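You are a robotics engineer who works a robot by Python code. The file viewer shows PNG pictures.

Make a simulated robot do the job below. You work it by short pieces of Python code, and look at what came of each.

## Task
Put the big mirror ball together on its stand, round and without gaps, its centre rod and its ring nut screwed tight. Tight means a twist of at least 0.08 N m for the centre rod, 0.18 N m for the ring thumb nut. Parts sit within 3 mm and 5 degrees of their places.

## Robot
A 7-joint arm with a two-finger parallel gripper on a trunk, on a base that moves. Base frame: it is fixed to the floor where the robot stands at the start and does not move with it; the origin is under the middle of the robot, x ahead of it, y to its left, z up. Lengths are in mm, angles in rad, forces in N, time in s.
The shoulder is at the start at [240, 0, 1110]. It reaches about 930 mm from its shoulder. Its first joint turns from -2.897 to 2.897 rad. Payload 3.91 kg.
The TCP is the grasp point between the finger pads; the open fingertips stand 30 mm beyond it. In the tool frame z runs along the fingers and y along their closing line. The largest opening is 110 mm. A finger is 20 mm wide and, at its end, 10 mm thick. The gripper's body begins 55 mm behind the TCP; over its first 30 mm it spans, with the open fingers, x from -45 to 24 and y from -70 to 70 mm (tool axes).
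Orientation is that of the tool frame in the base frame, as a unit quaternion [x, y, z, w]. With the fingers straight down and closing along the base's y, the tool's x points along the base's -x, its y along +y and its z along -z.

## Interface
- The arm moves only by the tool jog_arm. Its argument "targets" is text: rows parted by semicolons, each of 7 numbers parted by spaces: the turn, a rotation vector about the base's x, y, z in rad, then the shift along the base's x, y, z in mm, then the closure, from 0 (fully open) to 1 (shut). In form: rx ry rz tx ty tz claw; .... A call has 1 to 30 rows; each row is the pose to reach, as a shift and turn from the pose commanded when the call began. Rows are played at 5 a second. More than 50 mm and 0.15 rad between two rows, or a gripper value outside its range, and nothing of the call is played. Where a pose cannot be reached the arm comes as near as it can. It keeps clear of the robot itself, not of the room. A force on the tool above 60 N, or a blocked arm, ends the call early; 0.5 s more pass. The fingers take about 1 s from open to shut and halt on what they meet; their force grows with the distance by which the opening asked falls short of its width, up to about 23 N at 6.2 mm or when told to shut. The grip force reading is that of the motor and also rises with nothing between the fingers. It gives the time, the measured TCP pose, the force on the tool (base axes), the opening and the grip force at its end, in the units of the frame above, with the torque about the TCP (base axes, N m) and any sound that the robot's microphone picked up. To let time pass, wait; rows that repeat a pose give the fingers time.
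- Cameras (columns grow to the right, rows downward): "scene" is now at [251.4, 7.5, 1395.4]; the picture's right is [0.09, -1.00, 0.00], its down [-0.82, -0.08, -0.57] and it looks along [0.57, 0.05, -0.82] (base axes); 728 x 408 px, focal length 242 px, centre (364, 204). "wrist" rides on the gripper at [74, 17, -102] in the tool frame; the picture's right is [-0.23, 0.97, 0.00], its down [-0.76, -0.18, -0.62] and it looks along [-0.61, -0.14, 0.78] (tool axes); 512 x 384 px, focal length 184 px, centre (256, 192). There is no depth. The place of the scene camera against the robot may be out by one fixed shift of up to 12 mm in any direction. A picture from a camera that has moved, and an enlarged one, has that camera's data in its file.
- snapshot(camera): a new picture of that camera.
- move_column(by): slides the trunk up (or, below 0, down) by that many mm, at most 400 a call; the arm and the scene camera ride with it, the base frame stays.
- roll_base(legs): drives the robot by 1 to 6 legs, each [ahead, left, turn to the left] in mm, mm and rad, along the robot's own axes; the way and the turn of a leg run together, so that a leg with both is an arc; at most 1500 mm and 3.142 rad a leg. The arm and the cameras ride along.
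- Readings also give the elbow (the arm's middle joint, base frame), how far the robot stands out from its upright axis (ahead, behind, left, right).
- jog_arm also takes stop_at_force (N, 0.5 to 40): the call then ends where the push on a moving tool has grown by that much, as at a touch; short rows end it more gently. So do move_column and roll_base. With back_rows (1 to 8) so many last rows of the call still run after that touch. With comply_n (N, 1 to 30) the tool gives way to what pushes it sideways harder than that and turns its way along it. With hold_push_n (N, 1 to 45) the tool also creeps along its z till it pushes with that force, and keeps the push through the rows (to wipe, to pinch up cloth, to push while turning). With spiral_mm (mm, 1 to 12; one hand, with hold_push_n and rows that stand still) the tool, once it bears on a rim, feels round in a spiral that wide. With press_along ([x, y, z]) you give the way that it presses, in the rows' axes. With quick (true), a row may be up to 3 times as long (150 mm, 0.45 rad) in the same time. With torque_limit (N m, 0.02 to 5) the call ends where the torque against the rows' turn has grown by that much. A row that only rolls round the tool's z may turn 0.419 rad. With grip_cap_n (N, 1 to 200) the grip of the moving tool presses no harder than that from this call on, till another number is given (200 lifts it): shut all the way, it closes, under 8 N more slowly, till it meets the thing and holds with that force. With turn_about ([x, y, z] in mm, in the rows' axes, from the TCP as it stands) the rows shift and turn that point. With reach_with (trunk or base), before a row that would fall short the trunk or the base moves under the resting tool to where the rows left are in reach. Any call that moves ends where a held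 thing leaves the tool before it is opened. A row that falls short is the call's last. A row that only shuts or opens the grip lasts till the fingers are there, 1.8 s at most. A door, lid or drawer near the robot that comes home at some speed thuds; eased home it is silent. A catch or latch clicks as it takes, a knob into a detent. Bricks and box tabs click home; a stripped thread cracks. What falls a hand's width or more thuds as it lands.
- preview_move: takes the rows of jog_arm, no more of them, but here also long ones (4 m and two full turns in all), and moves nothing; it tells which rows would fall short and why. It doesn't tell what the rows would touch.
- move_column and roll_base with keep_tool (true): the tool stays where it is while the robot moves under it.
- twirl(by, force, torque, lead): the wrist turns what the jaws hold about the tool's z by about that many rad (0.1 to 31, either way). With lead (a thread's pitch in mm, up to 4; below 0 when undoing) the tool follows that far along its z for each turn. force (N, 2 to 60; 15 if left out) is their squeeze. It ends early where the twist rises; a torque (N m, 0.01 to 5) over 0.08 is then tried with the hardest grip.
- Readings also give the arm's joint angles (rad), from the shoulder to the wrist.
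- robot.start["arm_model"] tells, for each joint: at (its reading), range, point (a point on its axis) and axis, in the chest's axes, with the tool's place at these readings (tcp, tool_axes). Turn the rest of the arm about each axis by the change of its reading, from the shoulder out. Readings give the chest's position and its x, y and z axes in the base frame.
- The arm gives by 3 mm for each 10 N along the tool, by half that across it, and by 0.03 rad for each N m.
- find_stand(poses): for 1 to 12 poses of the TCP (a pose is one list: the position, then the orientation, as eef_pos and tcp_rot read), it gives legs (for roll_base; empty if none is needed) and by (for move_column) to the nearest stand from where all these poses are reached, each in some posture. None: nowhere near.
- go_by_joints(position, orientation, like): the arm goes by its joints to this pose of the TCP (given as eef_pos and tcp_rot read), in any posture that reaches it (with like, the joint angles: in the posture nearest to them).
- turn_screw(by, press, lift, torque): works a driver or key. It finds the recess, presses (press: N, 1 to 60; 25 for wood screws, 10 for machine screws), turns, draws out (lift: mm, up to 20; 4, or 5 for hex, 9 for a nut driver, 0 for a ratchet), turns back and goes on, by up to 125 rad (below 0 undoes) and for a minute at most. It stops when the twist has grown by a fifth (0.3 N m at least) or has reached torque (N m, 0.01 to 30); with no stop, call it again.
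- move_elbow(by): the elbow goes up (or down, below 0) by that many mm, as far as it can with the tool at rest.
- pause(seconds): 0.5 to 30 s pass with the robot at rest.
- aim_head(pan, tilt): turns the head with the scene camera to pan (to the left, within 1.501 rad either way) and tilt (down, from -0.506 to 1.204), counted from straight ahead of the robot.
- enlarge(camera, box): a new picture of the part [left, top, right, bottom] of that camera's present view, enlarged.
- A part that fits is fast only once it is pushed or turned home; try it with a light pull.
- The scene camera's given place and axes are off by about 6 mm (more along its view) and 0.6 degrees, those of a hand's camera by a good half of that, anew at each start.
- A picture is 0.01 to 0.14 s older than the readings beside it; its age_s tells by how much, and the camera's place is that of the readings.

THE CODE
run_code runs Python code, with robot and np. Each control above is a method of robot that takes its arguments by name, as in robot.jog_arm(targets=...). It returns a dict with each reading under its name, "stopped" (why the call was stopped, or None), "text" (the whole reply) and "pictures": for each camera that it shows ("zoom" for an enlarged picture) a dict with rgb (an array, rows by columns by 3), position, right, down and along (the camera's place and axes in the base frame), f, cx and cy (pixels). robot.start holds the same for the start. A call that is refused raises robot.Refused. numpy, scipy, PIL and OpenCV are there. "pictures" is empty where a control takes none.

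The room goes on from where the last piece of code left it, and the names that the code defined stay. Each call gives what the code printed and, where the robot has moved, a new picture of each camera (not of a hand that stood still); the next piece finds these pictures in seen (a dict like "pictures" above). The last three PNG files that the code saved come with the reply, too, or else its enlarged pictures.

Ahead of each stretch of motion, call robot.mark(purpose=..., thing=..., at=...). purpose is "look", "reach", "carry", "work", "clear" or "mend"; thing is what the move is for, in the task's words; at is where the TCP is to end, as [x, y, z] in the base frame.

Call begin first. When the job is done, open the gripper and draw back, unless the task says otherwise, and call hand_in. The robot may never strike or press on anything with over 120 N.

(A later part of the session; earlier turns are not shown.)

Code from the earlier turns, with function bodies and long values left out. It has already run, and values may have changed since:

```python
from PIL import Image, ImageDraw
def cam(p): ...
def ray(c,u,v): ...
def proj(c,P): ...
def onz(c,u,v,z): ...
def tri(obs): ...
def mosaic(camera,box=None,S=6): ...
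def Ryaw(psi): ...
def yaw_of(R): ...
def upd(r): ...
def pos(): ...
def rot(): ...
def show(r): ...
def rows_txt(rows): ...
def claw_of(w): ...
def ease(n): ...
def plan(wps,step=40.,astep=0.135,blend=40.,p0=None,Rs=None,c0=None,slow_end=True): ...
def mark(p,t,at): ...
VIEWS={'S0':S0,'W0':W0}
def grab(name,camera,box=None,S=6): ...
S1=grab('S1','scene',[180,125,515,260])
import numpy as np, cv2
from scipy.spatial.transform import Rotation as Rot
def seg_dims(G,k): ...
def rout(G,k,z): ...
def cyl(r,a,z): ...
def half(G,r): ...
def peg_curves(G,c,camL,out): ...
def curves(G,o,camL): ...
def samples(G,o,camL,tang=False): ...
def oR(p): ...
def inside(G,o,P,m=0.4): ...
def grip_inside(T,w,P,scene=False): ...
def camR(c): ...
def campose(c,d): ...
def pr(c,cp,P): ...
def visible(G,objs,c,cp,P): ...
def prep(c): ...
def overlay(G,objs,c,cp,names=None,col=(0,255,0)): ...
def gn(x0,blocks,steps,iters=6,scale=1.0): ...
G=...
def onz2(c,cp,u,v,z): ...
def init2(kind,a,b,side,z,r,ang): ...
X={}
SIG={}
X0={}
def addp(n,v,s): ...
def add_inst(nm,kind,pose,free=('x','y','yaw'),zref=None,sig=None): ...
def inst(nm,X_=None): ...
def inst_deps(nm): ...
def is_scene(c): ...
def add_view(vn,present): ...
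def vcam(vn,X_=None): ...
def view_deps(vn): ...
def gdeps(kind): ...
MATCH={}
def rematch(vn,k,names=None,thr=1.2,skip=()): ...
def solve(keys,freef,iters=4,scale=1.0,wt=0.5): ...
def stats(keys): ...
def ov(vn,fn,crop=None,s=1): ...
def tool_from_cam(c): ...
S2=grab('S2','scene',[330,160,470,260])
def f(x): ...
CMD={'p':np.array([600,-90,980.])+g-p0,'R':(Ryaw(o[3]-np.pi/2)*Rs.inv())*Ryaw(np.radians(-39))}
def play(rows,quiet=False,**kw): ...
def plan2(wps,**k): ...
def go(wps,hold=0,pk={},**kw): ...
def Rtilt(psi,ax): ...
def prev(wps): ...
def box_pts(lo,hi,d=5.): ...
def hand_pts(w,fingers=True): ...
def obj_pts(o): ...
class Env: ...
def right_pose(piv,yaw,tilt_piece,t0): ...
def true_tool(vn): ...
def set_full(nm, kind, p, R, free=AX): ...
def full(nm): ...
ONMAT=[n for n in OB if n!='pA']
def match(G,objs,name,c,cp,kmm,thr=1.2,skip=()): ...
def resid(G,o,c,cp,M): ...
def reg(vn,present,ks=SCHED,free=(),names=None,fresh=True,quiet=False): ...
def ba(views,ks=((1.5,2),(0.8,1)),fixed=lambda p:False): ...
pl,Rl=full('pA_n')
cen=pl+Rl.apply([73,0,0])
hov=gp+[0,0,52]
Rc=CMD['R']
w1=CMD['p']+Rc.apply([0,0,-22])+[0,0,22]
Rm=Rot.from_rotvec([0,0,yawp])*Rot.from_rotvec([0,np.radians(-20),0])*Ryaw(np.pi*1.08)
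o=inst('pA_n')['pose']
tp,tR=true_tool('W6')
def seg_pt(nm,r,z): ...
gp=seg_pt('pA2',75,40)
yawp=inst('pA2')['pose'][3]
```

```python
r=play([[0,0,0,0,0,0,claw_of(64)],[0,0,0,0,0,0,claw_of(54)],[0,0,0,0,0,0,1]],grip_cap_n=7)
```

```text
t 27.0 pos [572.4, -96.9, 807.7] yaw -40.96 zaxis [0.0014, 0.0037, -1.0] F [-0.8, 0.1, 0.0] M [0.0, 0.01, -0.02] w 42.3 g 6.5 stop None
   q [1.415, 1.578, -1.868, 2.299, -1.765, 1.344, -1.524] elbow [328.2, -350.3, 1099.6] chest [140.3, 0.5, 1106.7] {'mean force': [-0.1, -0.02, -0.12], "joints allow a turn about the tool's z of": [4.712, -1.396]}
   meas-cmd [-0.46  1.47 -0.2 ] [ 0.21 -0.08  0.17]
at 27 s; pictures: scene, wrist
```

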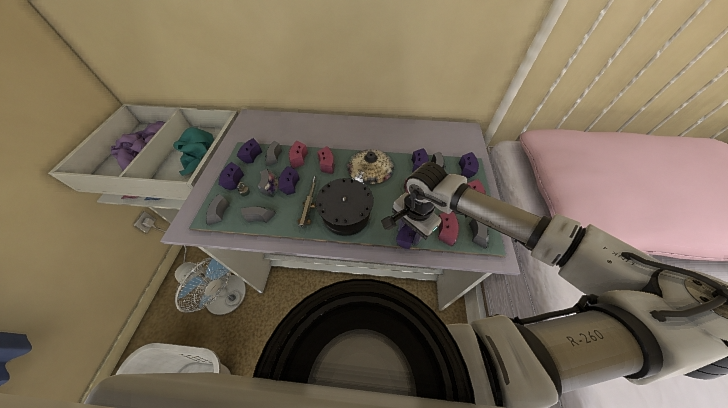

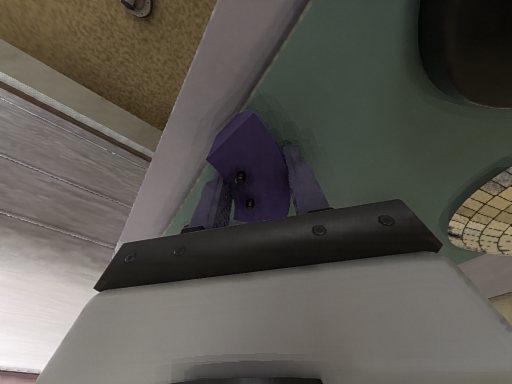

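```python
def inhand_of(nm,vn):
    tp,tR=true_tool(vn);p,R=full(nm);return tR.inv().apply(p-tp),tR.inv()*R
def desc_inhand(ih):
    p,R=ih;m=p+R.apply([76,0,40]);z=R.apply([0,0,1]);x=R.apply([1,0,0])
    return 'top-mid in tool %s  tilt x,y deg %s  yaw deg %.2f'%(m,np.degrees(z[:2]),np.degrees(np.arctan2(x[0],abs(x[1]))))
W7=grab('W7','wrist',[130,0,512,240])
set_full('pA3','pur',*full('pA2'))
sd=reg('W7',ONMAT+['pA3'],free=('pA3',))
IH=inhand_of('pA3','W7');print(desc_inhand(IH),{k:round(float(v),3) for k,v in sd.items() if k.startswith('pA3')})
print(inst('pA3')['pose'][:3],np.degrees(inst('pA3')['pose'][3:]))
ov('W7','o1.png',crop=(300,600,1300,1440))
```

```text
W7 {'W7': (61, 0.27)} [ 0.67  0.    0.06 -0.   -0.08  0.02] {'pA3': 57, 'mat': 4}
top-mid in tool [-0.07 -0.42 -0.82]  tilt x,y deg [0.11 0.19]  yaw deg 0.02 {'pA3.x': 0.258, 'pA3.y': 0.978, 'pA3.z': 1.0, 'pA3.yaw': 0.003, 'pA3.rx': 0.009, 'pA3.ry': 0.004}
[ 522.92 -157.25  768.59] [48.95 -0.05  0.  ]
at 27 s; pictures: o1.png
```

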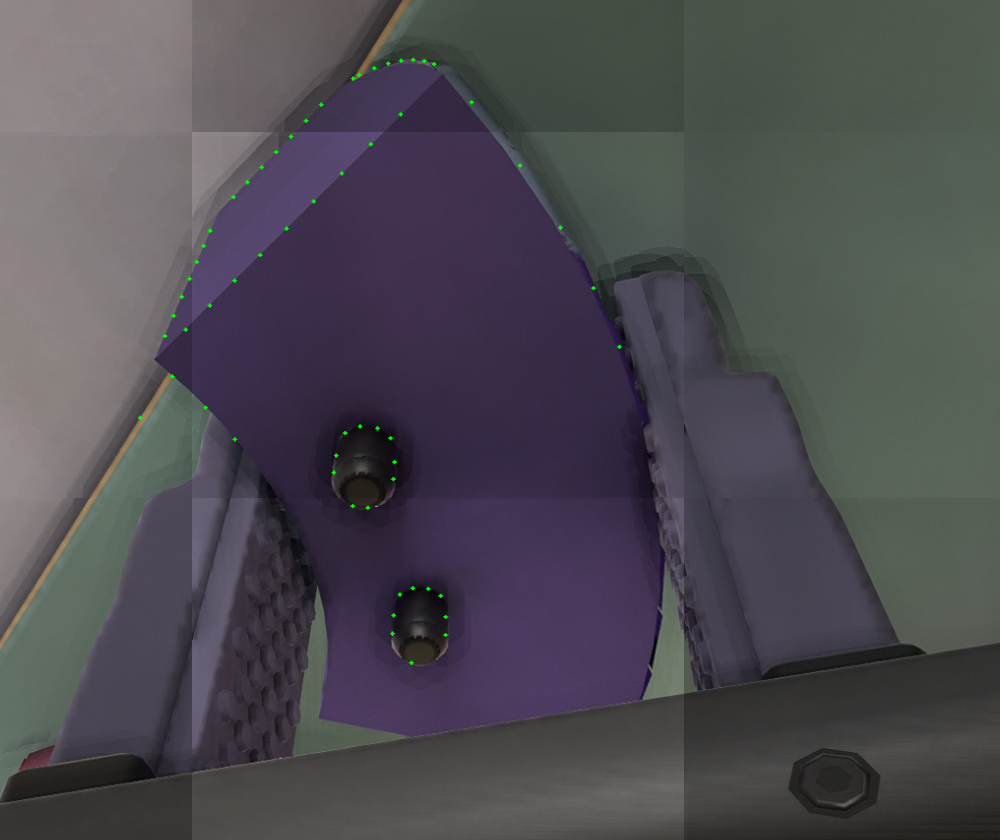

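```python
def slot(ring,phi,dr=0.,dz=0.):
    s=inst('stand')['pose'];a=s[3]+np.radians(phi)
    return np.array([s[0]+dr*np.cos(a),s[1]+dr*np.sin(a),s[2]+40.*ring+dz]),Rot.from_rotvec([0,0,a])
def tool_for(pp,ih):
    R=pp[1]*ih[1].inv();return pp[0]-R.apply(ih[0]),R
def piece_pts(kind): return obj_pts(dict(kind=kind,pose=np.zeros(6)))[::3]
def check(rows,env,ih=None,kind=None,w=None):
    out=[]
    pp=None if ih is None else ih[1].apply(piece_pts(kind))+ih[0]
    for r_ in rows:
        R=Rot.from_rotvec(r_[:3])*CMD['R'];p=CMD['p']+r_[3:6];ww=w or 110*(1-r_[6])
        a=env.clr(R.apply(hand_pts(ww))+p);out.append(a+(() if pp is None else env.clr(R.apply(pp)+p)))
    return out
env=Env(ONMAT)
hp,hR=tool_for(slot(0,0,0,15),IH);up=tool_for(slot(0,0,0,45),IH)[0]
c=CMD['p']
rows=plan2([(c+[0,0,120],CMD['R'],1),(up,hR,1),(hp,hR,1)],step=36,blend=50)
print(len(rows),check(rows,env,IH,'pur',42))
mark('carry','purple mirror ball segment',hp)
r=play(rows+[rows[-1]])
```

```text
12 [(49.4, 'kA', 42.3, 'kA'), (58.4, 'kA', 44.6, 'kA'), (inf, None, inf, None), (inf, None, inf, None), (inf, None, inf, None), (54.9, 'stand', 51.9, 'stand'), (48.4, 'stand', 38.3, 'stand'), (47.4, 'stand', 38.2, 'stand'), (47.2, 'stand', 38.1, 'stand'), (47.1, 'stand', 38.0, 'stand'), (30.4, 'stand', 21.3, 'stand'), (17.1, 'stand', 8.0, 'stand')]
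t 30.0 pos [705.1, 87.7, 896.3] yaw -90.24 zaxis [0.0056, -0.0028, -1.0] F [0.5, 0.1, -0.9] M [-0.01, 0.02, -0.01] w 42.1 g 6.6 stop None
   q [0.761, 1.696, -1.688, 1.916, -1.497, 1.417, -0.424] elbow [521.7, -222.9, 1154.7] chest [139.0, 1.5, 1111.9] {"joints allow a turn about the tool's z of": [3.491, -2.443]}
   meas-cmd [-1.25  1.07 -0.97] [-0.27 -0.13 -0.18]
at 30 s; pictures: scene, wrist
```

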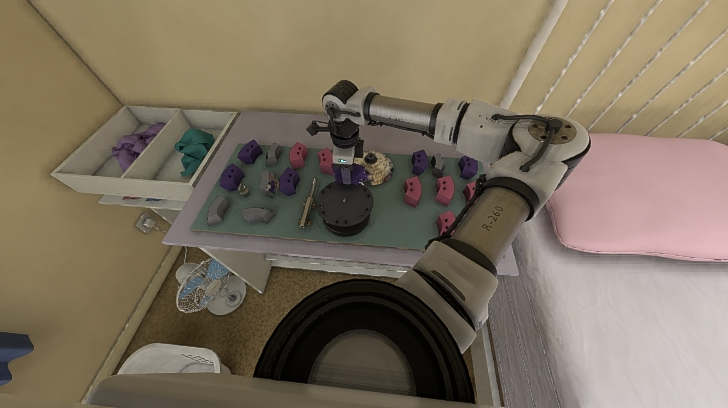

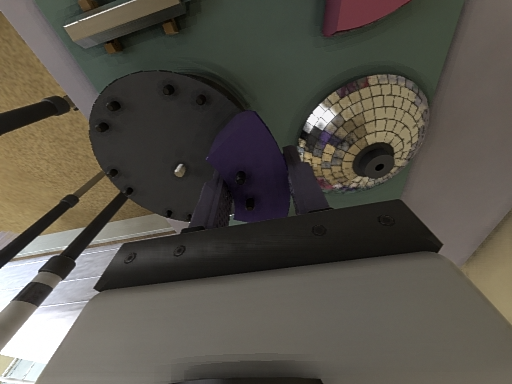

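```python
NV=[8]
PLACED=[]
def hover_meas(nm,kind,ih,ring,phi,box=[40,0,470,240],show_=True):
    vn='W%d'%NV[0];NV[0]+=1;c=grab(vn,'wrist',box);tp,tR=tool_from_cam(c);hn=nm+'@'+vn
    set_full(hn,kind,tp+tR.apply(ih[0]),tR*ih[1])
    sd=reg(vn,ONMAT+PLACED+[hn],free=(hn,))
    ih=inhand_of(hn,vn);print(desc_inhand(ih))
    p,R=full(hn);sp,sR=slot(ring,phi)
    e=sR.inv().apply(p+R.apply([68,0,0])-sp)-[68,0,0];print('offset at the holes (radial,tangential,up)',e,'turn deg',np.degrees((sR.inv()*R).as_rotvec()))
    tp,tR=true_tool(vn);print('true-cmd',tp-CMD['p'],np.degrees((tR*CMD['R'].inv()).as_rotvec()))
    if show_: ov(vn,'o1.png',s=0.6)
    return vn,ih
vn,IH=hover_meas('pA','pur',IH,0,0)
```

```text
W8 {'W8': (246, 0.74)} [0.95 0.51 0.18 0.1  0.12 0.16] {'kE': 22, 'stand': 122, 'mat': 8, 'cap': 38, 'pA@W8': 56}
top-mid in tool [-0.   -0.34 -1.05]  tilt x,y deg [0.56 0.89]  yaw deg -0.28
offset at the holes (radial,tangential,up) [-0.82 -0.73 14.43] turn deg [-0.43  0.72 -0.38]
true-cmd [-0.39 -0.54 -0.9 ] [ 0.02  0.02 -0.09]
at 30 s; pictures: o1.png
```

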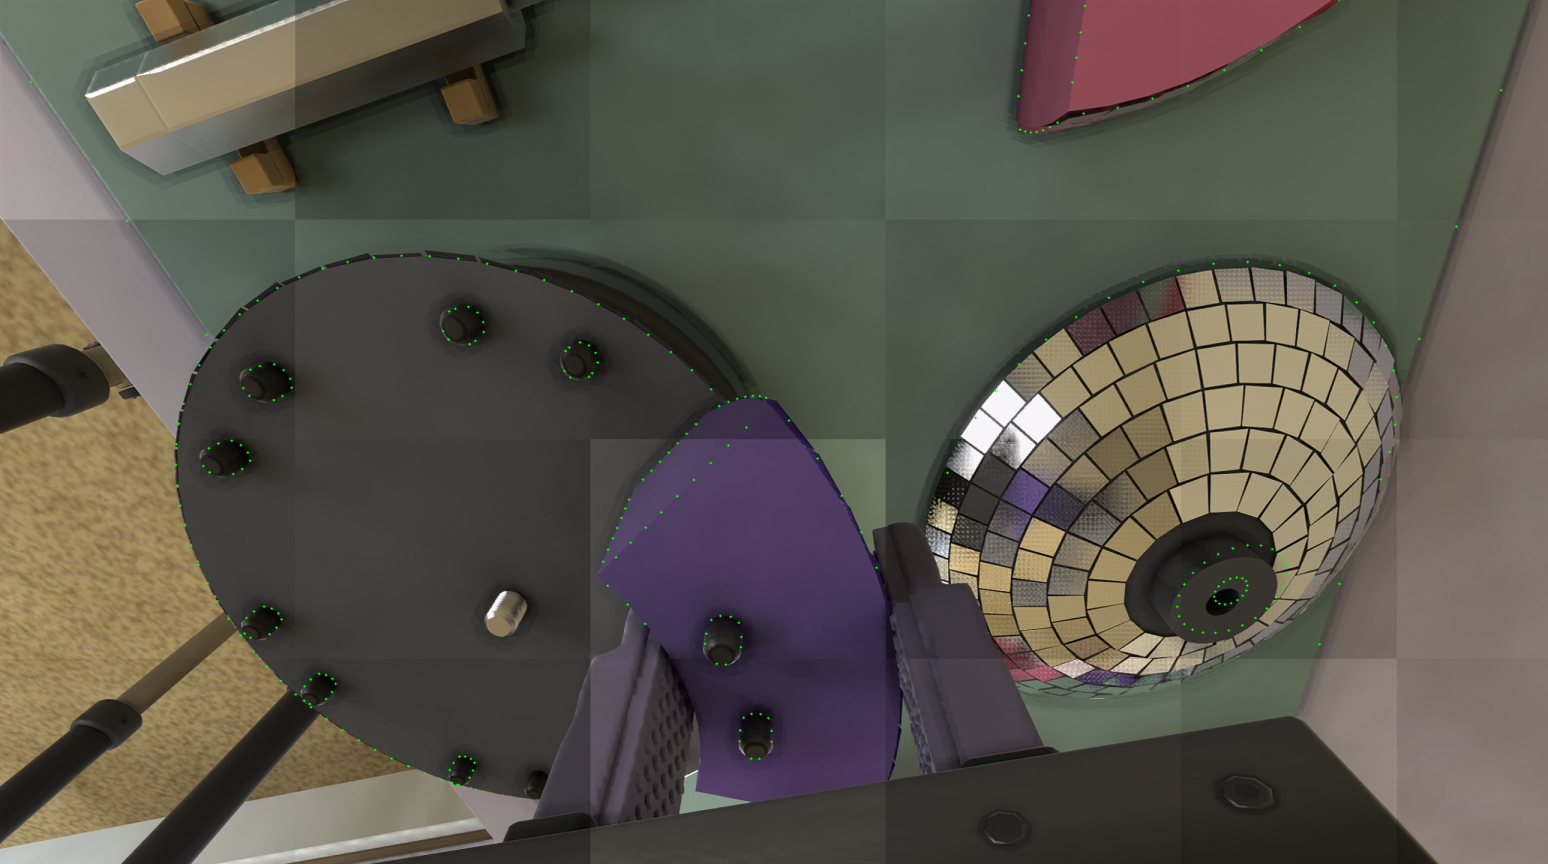

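```python
S3=grab('S3','scene',[180,125,515,260])
o=inst('cap')['pose'];add_inst('cap2','cap',o,('x','y'),['zm'])
pres=[n for n in ONMAT if n!='cap']+['cap2']
reg('S3',pres,free=('cap2',));print(inst('cap')['pose'],inst('cap2')['pose'])
reg('W8',pres+['pA@W8'],free=('cap2','pA@W8'));print(inst('cap2')['pose'])
a=S1['rgb'][100:420,950:1350];b=S3['rgb'][100:420,950:1350];c=S2['rgb']
Image.fromarray(np.hstack([a,b])).save('a.png');ov('W8','o1.png',s=0.6)
```

```text
S3 {'S3': (1684, 0.27)} [ 0.02  0.07  0.06 -0.01  0.01 -0.  ] {'pB': 96, 'pC': 91, 'pD': 99, 'pE': 97, 'pF': 100, 'kA': 85, 'kB': 95, 'kC': 97, 'kD': 73, 'kE': 36, 'kF': 86, 'gA': 8, 'gB': 77, 'gC': 80, 'gD': 79, 'gE': 81, 'gF': 82, 'stand': 187, 'mat': 78, 'cap2': 57}
[832.49  29.82 767.92   0.     0.     0.  ] [832.24  29.04 767.92   0.     0.     0.  ]
W8 {'W8': (267, 0.48)} [ 1.85 -0.23 -0.48  0.16  0.38 -0.08] {'kE': 21, 'stand': 121, 'mat': 10, 'cap2': 59, 'pA@W8': 56}
[829.49  26.21 767.92   0.     0.     0.  ]
at 30 s; pictures: a.png, o1.png
```

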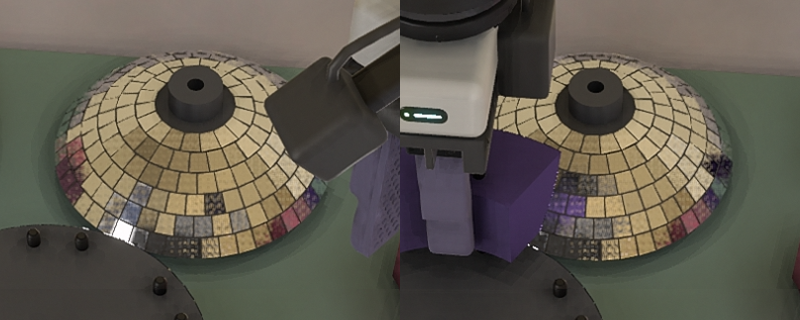

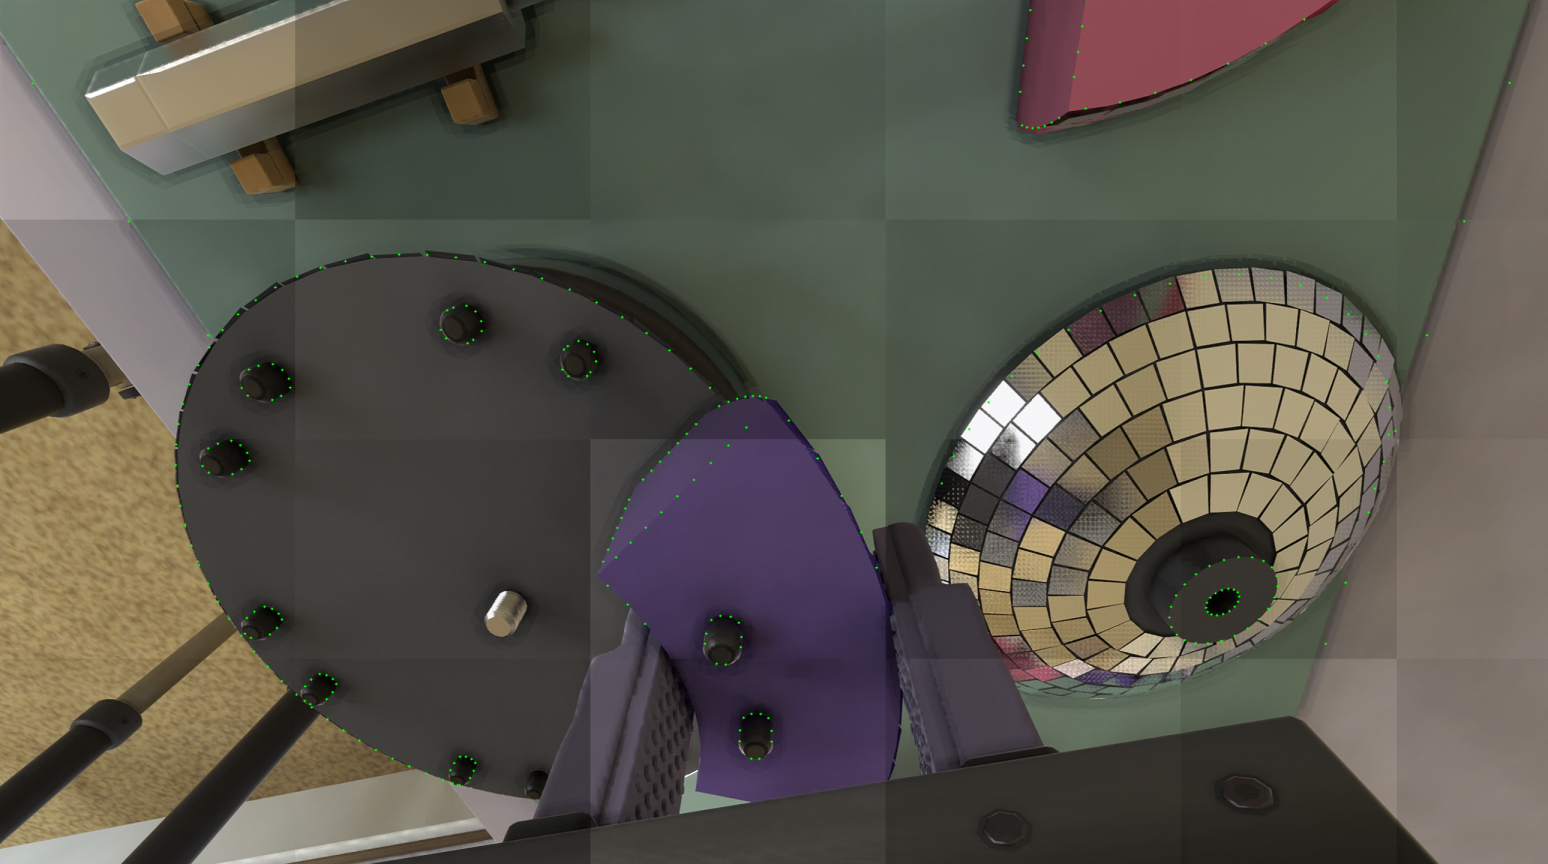

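```python
add_inst('cap','cap',[827.5,29.5,X['zm']+4.5,0,0,0],('x','y','z'))
VIEWS['S3']['present']=list(ONMAT);VIEWS['W8']['present']=ONMAT+['pA@W8']
for q in [q for q in MATCH if q[1]=='cap2']: MATCH.pop(q)
sd=ba(['S0','S1','S3','W0','W1','W3','W4','W5','W6','W8'],ks=((3,4),(2,2.5),(1.2,1.5),(0.8,1)))
print({k:round(float(X[k]),2) for k in list(G)+['zm']})
for n in ['stand','cap','pF','pC','pA@W8']: print(n,inst(n)['pose'][:3],np.degrees(inst(n)['pose'][3:]).round(2))
ov('W8','o1.png',s=0.6);ov('W5','o2.png',s=0.5)
def report(hn,vn,ring,phi):
    ih=inhand_of(hn,vn);print(desc_inhand(ih))
    p,R=full(hn);sp,sR=slot(ring,phi)
    e=sR.inv().apply(p+R.apply([68,0,0])-sp)-[68,0,0];print('offset at the holes (radial,tangential,up)',e,'turn deg',np.degrees((sR.inv()*R).as_rotvec()))
    tp,tR=true_tool(vn);print('true-cmd',tp-CMD['p'],np.degrees((tR*CMD['R'].inv()).as_rotvec()));return ih
IH=report('pA@W8','W8',0,0)
```

```text
{'S0': (1284, 0.22), 'W0': (1089, 0.25), 'S1': (1640, 0.24), 'W1': (493, 0.33), 'W3': (364, 0.33), 'W4': (177, 0.29), 'W5': (270, 0.43), 'W6': (163, 0.32), 'S3': (1679, 0.26), 'W8': (268, 0.4)}
sc [ 8.64  2.61  1.68 -0.28  0.04 -0.09]
he [-1.75  0.06 -1.07 -0.05  0.01  0.16]
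S0 [-0.1  -0.04 -0.09  0.   -0.01 -0.  ]
S1 [ 0.07 -0.02  0.04 -0.    0.    0.  ]
S3 [ 0.03  0.03  0.04 -0.    0.01  0.  ]
W0 [-1.3  -0.1  -1.27  0.08  0.07 -0.04]
W1 [ 0.88 -0.8  -0.64  0.1  -0.01 -0.07]
W3 [ 0.17  0.09  1.55  0.06 -0.04  0.02]
W4 [-0.    0.17  0.41  0.14 -0.1  -0.04]
W5 [-0.37  0.44 -0.36 -0.36  0.1   0.11]
W6 [-0.04 -0.07  0.42  0.   -0.01 -0.14]
W8 [ 0.39  0.27 -0.   -0.03  0.06  0.01]
{'gap': 0.52, 'tile': 0.19, 'tile2': 0.1, 'peg_r': 3.17, 'peg_h': 7.52, 'peg_hc': 6.5, 'peg_rt': 2.3, 'plate_r': 79.26, 'st_pr': 67.83, 'st_pa': 0.17, 'mat_a': 184.38, 'mat_b': 448.08, 'cap_hr': 4.57, 'cap_br': 14.96, 'cap_h': 52.49, 'cap_r': 79.17, 'pur_ri': 56.02, 'pur_rb': 79.7, 'pur_rt': 97.47, 'pur_h': 39.88, 'pur_pr': 68.11, 'pur_pa': 0.17, 'pink_ri': 56.09, 'pink_rb': 97.55, 'pink_rt': 96.96, 'pink_h': 39.95, 'pink_pr': 68.18, 'pink_pa': 0.17, 'grey_ri': 56.05, 'grey_rb': 97.21, 'grey_rt': 78.8, 'grey_h': 40.17, 'zm': 768.24}
stand [629.69  86.48 843.36] [-0.01  0.    0.  ]
cap [827.18  28.86 775.62] [0. 0. 0.]
pF [825.22 383.54 768.24] [75.21  0.    0.  ]
pC [ 846.39 -226.57  768.24] [-90.08   0.     0.  ]
pA@W8 [628.47  86.06 858.52] [-0.54 -0.58  0.68]
top-mid in tool [ 0.09 -0.38 -1.29]  tilt x,y deg [0.57 0.91]  yaw deg -0.24
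offset at the holes (radial,tangential,up) [-1.23 -1.06 14.35] turn deg [-0.58  0.68 -0.53]
true-cmd [-1.04 -0.97 -0.93] [-0.11 -0.05 -0.24]
at 30 s; pictures: o1.png, o2.png
```

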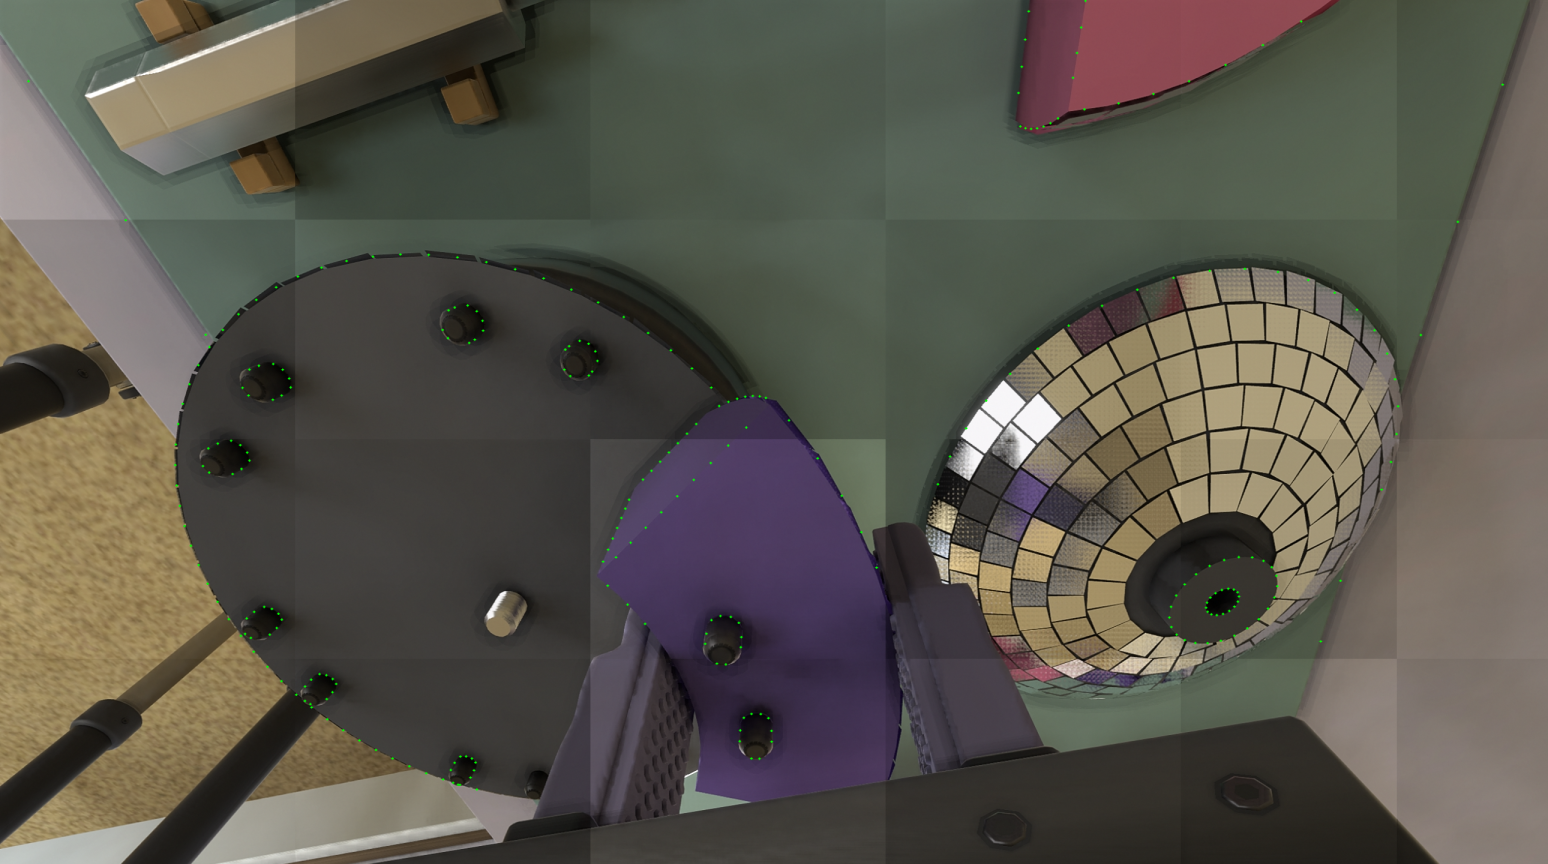

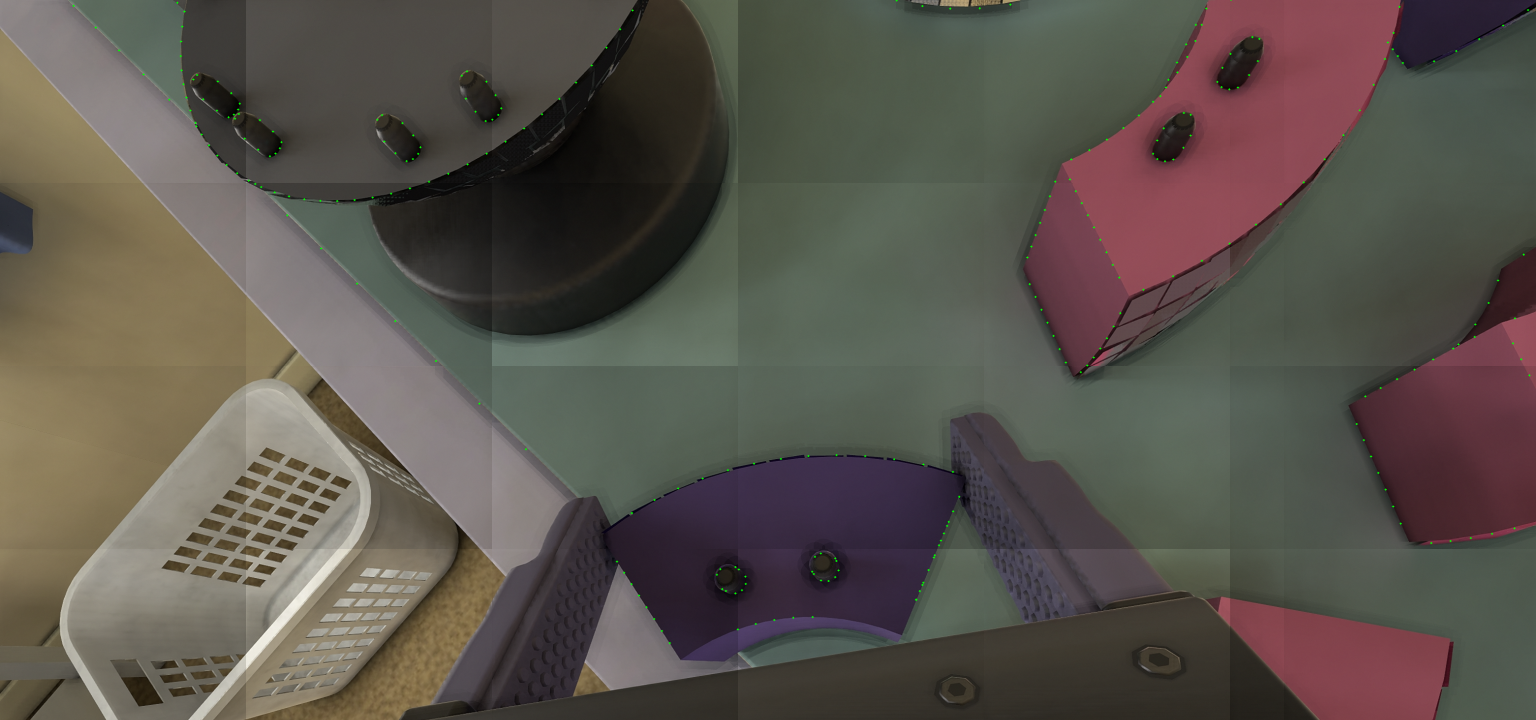

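```python
def insert_rows(hn,vn,ring,phi,rotgain=0.7,zs=(10.5,8.5,6.5,4.5,2.5,0.5,-1.2),pre=()):
    tp,tR=true_tool(vn);p,R=full(hn);sp,sR=slot(ring,phi)
    dv=(sR*R.inv()).as_rotvec()*rotgain;D=Rot.from_rotvec(dv)
    ref=p+R.apply([68,0,0]);tgt=sp+sR.apply([68,0,0])
    sh=tgt+D.apply(tp-ref)-tp;er=sR.apply([1,0,0])
    return [list(dv)+list(sh+er*dr+[0,0,z])+[1] for dr,z in list(pre)+[(0,z) for z in zs]],tp+sh
rows,seat=insert_rows('pA@W8','W8',0,0,pre=[(0,12)]);print(np.round(rows,3));p_before=pos()
mark('carry','purple mirror ball segment',seat)
r=play(rows+[rows[-1]],stop_at_force=3);print(pos()-p_before,r['text'])
```

```text
[[  0.01  -0.01   0.01   0.91   0.84  -2.28   1.  ]
 [  0.01  -0.01   0.01   0.91   0.84  -3.78   1.  ]
 [  0.01  -0.01   0.01   0.91   0.84  -5.78   1.  ]
 [  0.01  -0.01   0.01   0.91   0.84  -7.78   1.  ]
 [  0.01  -0.01   0.01   0.91   0.84  -9.78   1.  ]
 [  0.01  -0.01   0.01   0.91   0.84 -11.78   1.  ]
 [  0.01  -0.01   0.01   0.91   0.84 -13.78   1.  ]
 [  0.01  -0.01   0.01   0.91   0.84 -15.48   1.  ]]
t 31.5 pos [706.0, 88.4, 890.5] yaw -89.51 zaxis [0.0127, 0.01, -0.9999] F [-0.3, 0.6, 0.5] M [-0.01, 0.03, -0.03] w 42.1 g 6.7 stop stopped in row 5: the force on the tool changed by as much as was asked; the commanded pose now lies on the row's line, as far along as the tool got
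   q [0.764, 1.684, -1.696, 1.918, -1.513, 1.4, -0.436] elbow [524.8, -223.5, 1148.4] chest [138.9, 1.5, 1111.8] {"joints allow a turn about the tool's z of": [3.491, -2.443], 'stopped in row 5': "the force on the tool changed by as much as was asked; the commanded pose now lies on the row's line, as far along as the tool got"}
   meas-cmd [0. 0. 0.] [0. 0. 0.]
[ 0.9  0.7 -5.8] time: 31.5
eef_pos: [706.0, 88.4, 890.5]
tcp_rot: [0.704, 0.71, 0.008, 0.001]
wrist_force: [-0.3, 0.6, 0.5]
moment: [-0.01, 0.03, -0.03]
gripper_width: 42.1
grip_force: 6.7
joint angles: [0.764, 1.684, -1.696, 1.918, -1.513, 1.4, -0.436]
elbow: [524.8, -223.5, 1148.4]
joints allow a turn about the tool's z of: [3.491, -2.443]
trunk travel left (down, up): [-627.0, 55.0]
robot x, y, heading: [-1.4, -2.7, 0.002]
stands out: [761.0, 340.0, 340.0, 340.0]
chest position: [138.9, 1.5, 1111.8]
chest axes: [[1.0, 0.0, 0.0001], [0.0, 1.0, 0.0], [-0.0001, 0.0, 1.0]]
head pan, tilt: [0.093, 0.967]
stopped in row 5: the force on the tool changed by as much as was asked; the commanded pose now lies on the row's line, as far along as the tool got
at 32 s; pictures: scene, wrist
```

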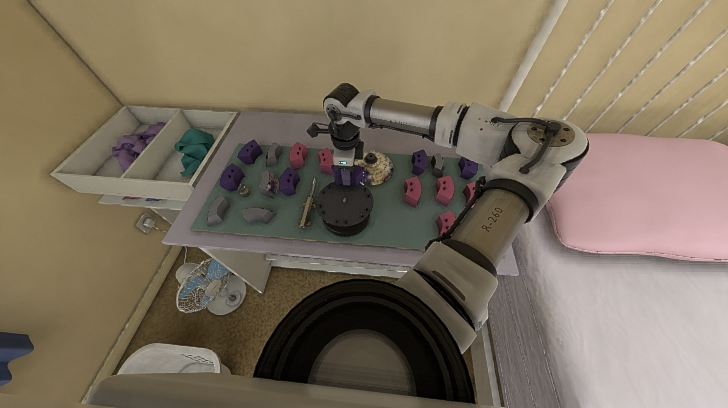

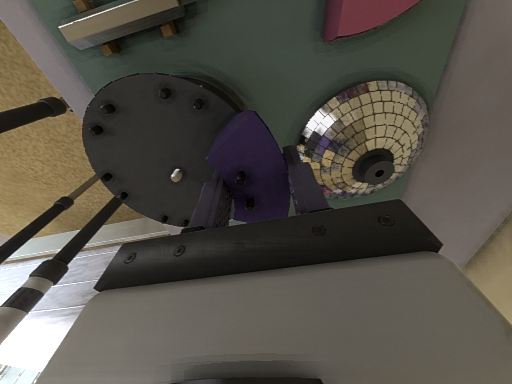

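```python
vn,IH=hover_meas('pA','pur',IH,0,0)
```

```text
W9 {'W9': (271, 0.45)} [-1.13 -0.64 -0.08  0.05  0.16 -0.07] {'kE': 23, 'stand': 122, 'mat': 7, 'cap': 62, 'pA@W9': 57}
top-mid in tool [ 0.18 -0.32 -1.48]  tilt x,y deg [0.8 0.8]  yaw deg -0.26
offset at the holes (radial,tangential,up) [0.47 0.41 8.25] turn deg [-0.09  0.15  0.19]
true-cmd [ 0.6  -1.59 -0.38] [ 0.15  0.08 -0.04]
at 32 s; pictures: o1.png
```

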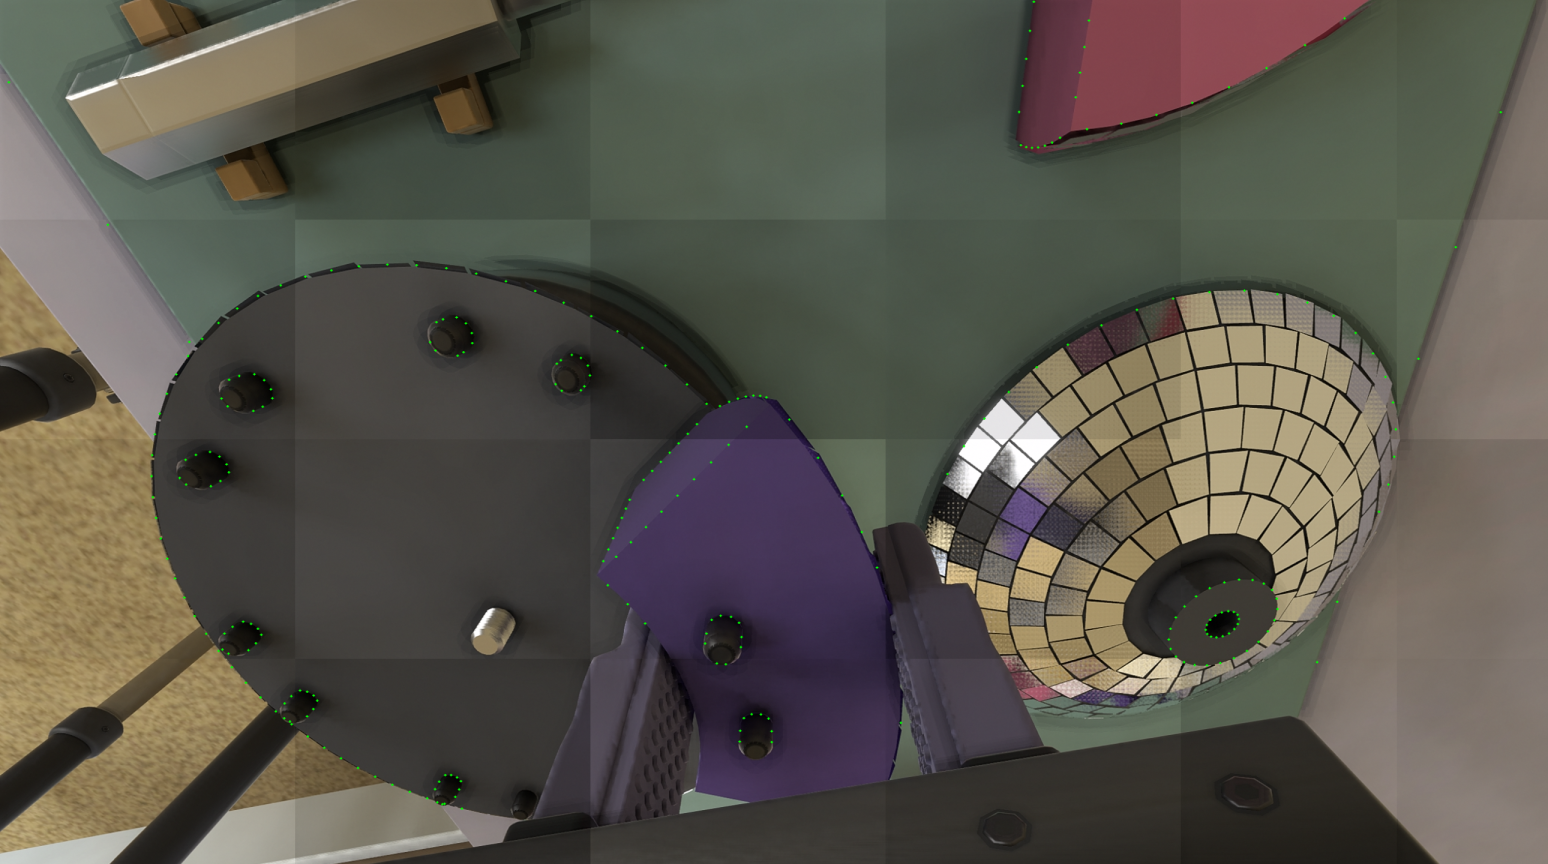

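```python
hn='pA@W9';tp,tR=true_tool('W9');p,R=full(hn)
rows=[]
for phi,dz in [(0,12),(-5,13.5),(-12,14),(-19,14),(-26,13.5),(-30,12.5),(-30,11.5)]:
    q,Q=tool_for(slot(0,phi,0,dz),IH);rows.append(list((Q*tR.inv()).as_rotvec())+list(q-tp)+[1])
q,Q=tool_for(slot(0,-30,0,0),IH)
CMD['p']=tp.copy();CMD['R']=tR
mark('carry','purple mirror ball segment',q)
r=play(rows+[rows[-1]])
vn,IH=hover_meas('pA','pur',IH,0,-30)
```

```text
t 33.7 pos [696.3, 49.2, 893.2] yaw -120.09 zaxis [0.0186, 0.0038, -0.9998] F [0.3, 0.0, -0.8] M [0.02, -0.01, 0.0] w 42.1 g 6.6 stop None
   q [0.869, 1.714, -1.702, 1.976, -1.503, 1.382, 0.047] elbow [497.8, -251.5, 1162.9] chest [139.0, 1.5, 1111.9] {"joints allow a turn about the tool's z of": [2.967, -2.967]}
   meas-cmd [ 0.58  1.03 -0.19] [-0.08  0.03 -0.35]
W10 {'W10': (342, 0.45)} [ 0.92 -0.47  1.41 -0.03 -0.05  0.05] {'pB': 67, 'kB': 31, 'stand': 122, 'cap': 66, 'pA@W10': 56}
top-mid in tool [ 0.16 -0.39 -1.44]  tilt x,y deg [0.71 0.61]  yaw deg -0.33
offset at the holes (radial,tangential,up) [ 1.34 -0.18 12.32] turn deg [ 0.11 -0.08 -0.27]
true-cmd [ 1.03 -0.91  0.87] [ 0.07  0.09 -0.2 ]
at 34 s; pictures: scene, wrist, o1.png
```

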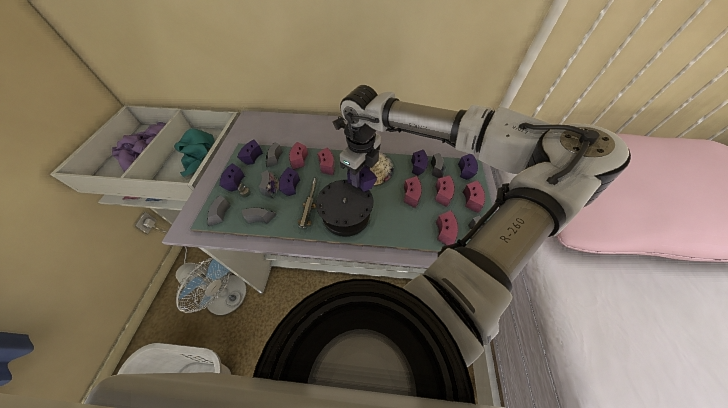

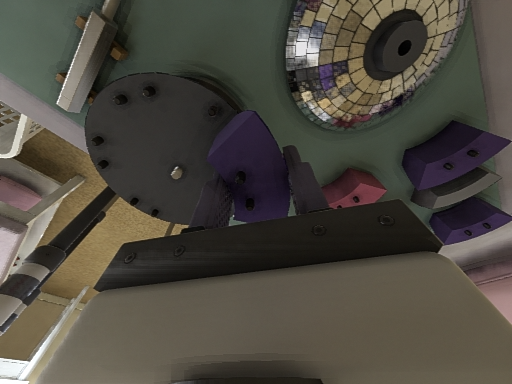

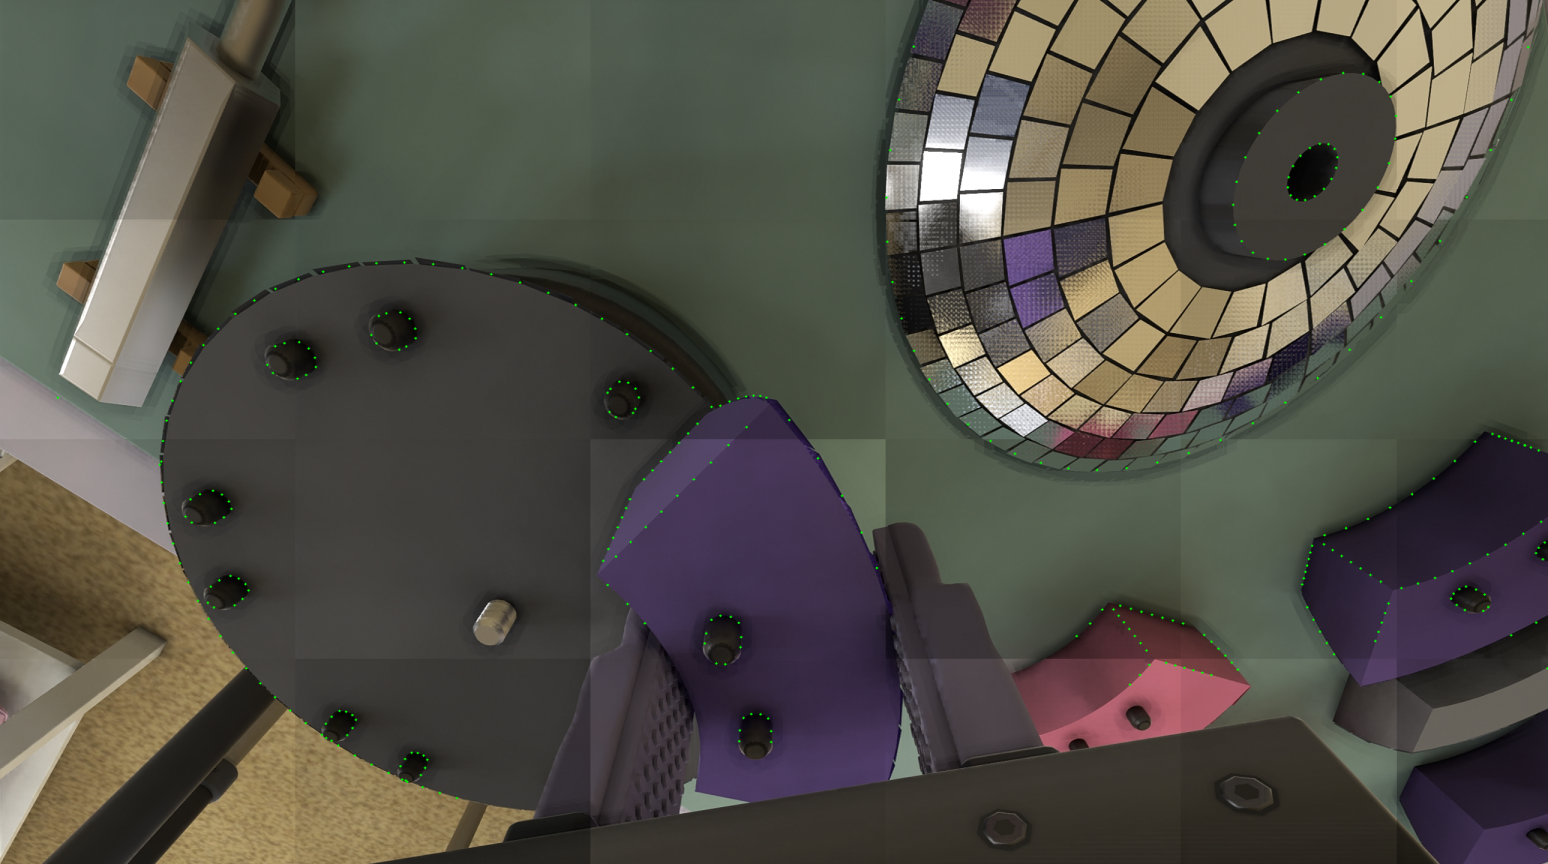

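```python
rows,seat=insert_rows('pA@W10','W10',0,-30);p_before=pos()
mark('carry','purple mirror ball segment',seat)
r=play(rows+[rows[-1]],stop_at_force=3);print(pos()-p_before,rows[-1])
vn,IH=hover_meas('pA','pur',IH,0,-30,show_=False)
```

```text
t 35.9 pos [695.6, 50.6, 882.6] yaw -119.58 zaxis [0.0168, 0.0029, -0.9999] F [-0.7, -0.2, -1.1] M [0.02, 0.04, -0.01] w 42.1 g 6.4 stop stopped in row 8: the force on the tool changed by as much as was asked; the commanded pose now lies on the row's line, as far along as the tool got
   q [0.862, 1.7, -1.724, 1.977, -1.525, 1.368, 0.047] elbow [495.7, -249.8, 1153.3] chest [139.0, 1.5, 1111.8] {"joints allow a turn about the tool's z of": [2.967, -2.967], 'stopped in row 8': "the force on the tool changed by as much as was asked; the commanded pose now lies on the row's line, as far along as the tool got"}
   meas-cmd [0. 0. 0.] [0. 0. 0.]
[ -0.7   1.4 -10.6] [np.float64(-0.0006668071567172637), np.float64(0.0015767190060108657), np.float64(0.0032809940893928783), np.float64(-0.9957715385191932), np.float64(0.8711857324476782), np.float64(-13.529690767551028), 1]
W11 {'W11': (299, 0.45)} [ 0.27 -1.34  1.12  0.07  0.07 -0.08] {'pB': 44, 'kB': 19, 'stand': 116, 'cap': 64, 'pA@W11': 56}
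top-mid in tool [ 0.16 -0.39 -1.4 ]  tilt x,y deg [1.32 0.87]  yaw deg -0.40
offset at the holes (radial,tangential,up) [-0.68  0.11  0.28] turn deg [-0.53  0.21  0.03]
true-cmd [-0.03 -1.75 -0.38] [0.2 0.  0. ]
at 36 s; pictures: scene, wrist
```

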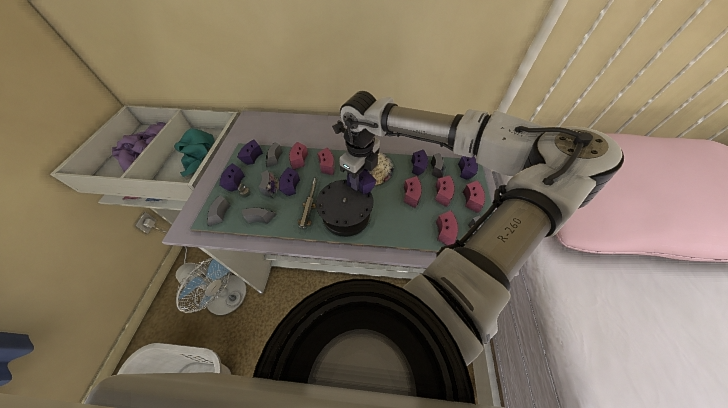

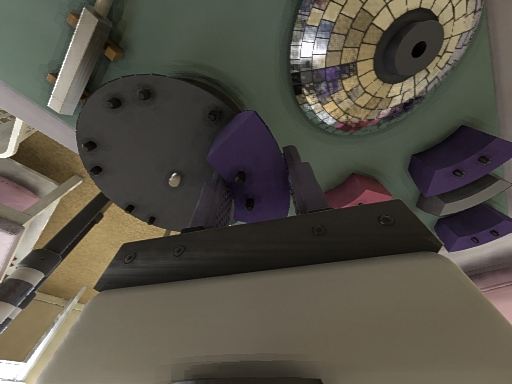

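```python
KIND={'p':'pur','k':'pink','g':'grey'}
def placed(nm,ring,phi):
    p,R=slot(ring,phi);n=nm+'_s';add_inst(n,KIND[nm[0]],[*p,R.as_rotvec()[2],0,0],('x','y','z','yaw','rx','ry'),sig=dict(x=.7,y=.7,z=.5,yaw=.01,rx=.005,ry=.005));PLACED.append(n);SLOTOF[n]=(ring,phi)
SLOTOF={}
def sync(vn): CMD['p'],CMD['R']=true_tool(vn)
def ztop(): return inst('stand')['pose'][2]+40*(max(v[0] for v in SLOTOF.values())+1)+8
def absrows(wps,p0,R0_,c0,**k):
    """plan from (p0,R0_), but give the rows against CMD"""
    out=[]
    for r_ in plan(wps,p0=p0,Rs=R0_,c0=c0,**k):
        out.append(row(p0+r_[3:6],Rot.from_rotvec(r_[:3])*R0_,r_[6]))
    return out
def row(p,R,c): return list((R*CMD['R'].inv()).as_rotvec())+list(np.array(p)-CMD['p'])+[c]
def yaw_near(R,ref):
    y=yaw_of(R);return y+2*np.pi*np.round((ref-y)/(2*np.pi))
PSI=[np.radians(-120)]
def steps_ok(rows):
    P=np.array([[0]*7]+rows);d=np.linalg.norm(np.diff(P[:,3:6],axis=0),axis=1);a=[(Rot.from_rotvec(b[:3])*Rot.from_rotvec(a_[:3]).inv()).magnitude() for a_,b in zip(P[:-1],P[1:])]
    return d.max()<49.9 and max(a)<0.1499
GR={'pur':(76.0,40,42.3),'pink':(77.3,40,45),'grey':(75.0,39,40)}
def yawpath(pts,psis,cl):
    """waypoints with unwrapped yaws; long turns are split"""
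    out=[]
    for i in range(1,len(pts)):
        n=int(abs(psis[i]-psis[i-1])//2.6)+1
        for j in range(1,n+1):
            t=j/n;out.append((np.array(pts[i-1])*(1-t)+np.array(pts[i])*t,Ryaw(psis[i-1]*(1-t)+psis[i]*t),cl[i-1]*(1-t)+cl[i]*t))
    return out
def fetch_rows(nm,psi_deg,wopen=72,release=True):
    k=KIND[nm[0]];rg,zg,w=GR[k];gp=seg_pt(nm,rg,zg);o=inst(nm)['pose']
    psi=o[3]+np.pi/2;psi+=np.pi*np.round((np.radians(psi_deg)-psi)/np.pi);Rg=Ryaw(psi)
    c=CMD['p'];rows=[];ps0=yaw_near(CMD['R'],PSI[0])
    if release:
        rows+=[row(c,CMD['R'],claw_of(60)),row(c+[0,0,10],CMD['R'],claw_of(60))];c=c+[0,0,10]
    zs=ztop()+30+22;hov=gp+[0,0,52]
    d=hov[:2]-c[:2];D=np.linalg.norm(d);st=inst('stand')['pose'][:2]
    # stay high till clear of the ball
    ts=np.linspace(0,1,41);far=[t for t in ts if np.linalg.norm(c[:2]+d*t-st)<150];t1=min(max(far) if far else 0,0.9)
    pts=[c,np.r_[c[:2],zs+8]];ps=[ps0,ps0]
    if t1>0.25: pts.append(np.r_[c[:2]+d*t1,zs]);ps.append(ps0+(psi-ps0)*min(1,t1*1.1))
    pts+=[hov+[0,0,35],hov];ps+=[psi,psi]
    cl=[claw_of(60)]*2+[claw_of(wopen)]*(len(pts)-2)
    rows+=absrows(yawpath(pts,ps,cl),c,CMD['R'],claw_of(60),step=44,astep=0.14,blend=30)
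    for dz,ww in[(44,wopen),(32,wopen),(20,wopen),(9,w+17),(2,w+10),(0,w+7)]: rows.append(row(gp+[0,0,dz],Rg,claw_of(ww)))
    rows.append(row(gp,Rg,1));
    return rows,gp,psi
def play_long(rows,**kw):
    while len(rows)>30:
        n=len(rows)//2;a=rows[:n];p0,R0_=CMD['p'].copy(),CMD['R']
        r=play(a,**kw)
        if r['stopped']: return r
        rows=[row(p0+q[3:6],Rot.from_rotvec(q[:3])*R0_,q[6]) for q in rows[n:]]
    return play(rows,**kw)
NAME={'p':'purple','k':'pink','g':'grey'}
def fetch(nm,psi_deg,dry=False,**k):
    rows,gp,psi=fetch_rows(nm,psi_deg,**k);assert steps_ok(rows)
    env=Env([n for n in ONMAT+PLACED if n!=nm]);cl=check(rows[:-1],env,w=None)
    print(len(rows),'clear',[round(a[0]) if np.isfinite(a[0]) else 99 for a in cl],min(cl[3:],key=lambda a:a[0]))
    if dry: return rows
    assert min(a[0] for a in cl[3:])>5
    mark('reach',NAME[nm[0]]+' mirror ball segment',gp)
    r=play_long(rows,grip_cap_n=7);PSI[0]=psi;ONMAT.remove(nm);return r
def grasp_meas(nm,show_=True):
    vn='W%d'%NV[0];NV[0]+=1;c=grab(vn,'wrist',[130,40,380,240]);hn=nm+'@'+vn
    set_full(hn,KIND[nm[0]],*full(nm))
    sd=reg(vn,ONMAT+PLACED+[hn],free=(hn,));ih=inhand_of(hn,vn);print(desc_inhand(ih))
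    if show_: ov(vn,'o2.png',s=0.5)
    return ih
placed('pA',0,-30);sync('W11')
rows=fetch('pC',-180,dry=True)
print(robot.preview_move(targets=rows_txt(rows))['text'])
```

```text
21 clear [2, 9, 10, 28, 29, 37, 99, 99, 99, 99, 99, 99, 59, 49, 45, 39, 34, 36, 36, 36] (27.8, 'pA_s')
every row is in reach
at 36 s; pictures: scene, wrist
```

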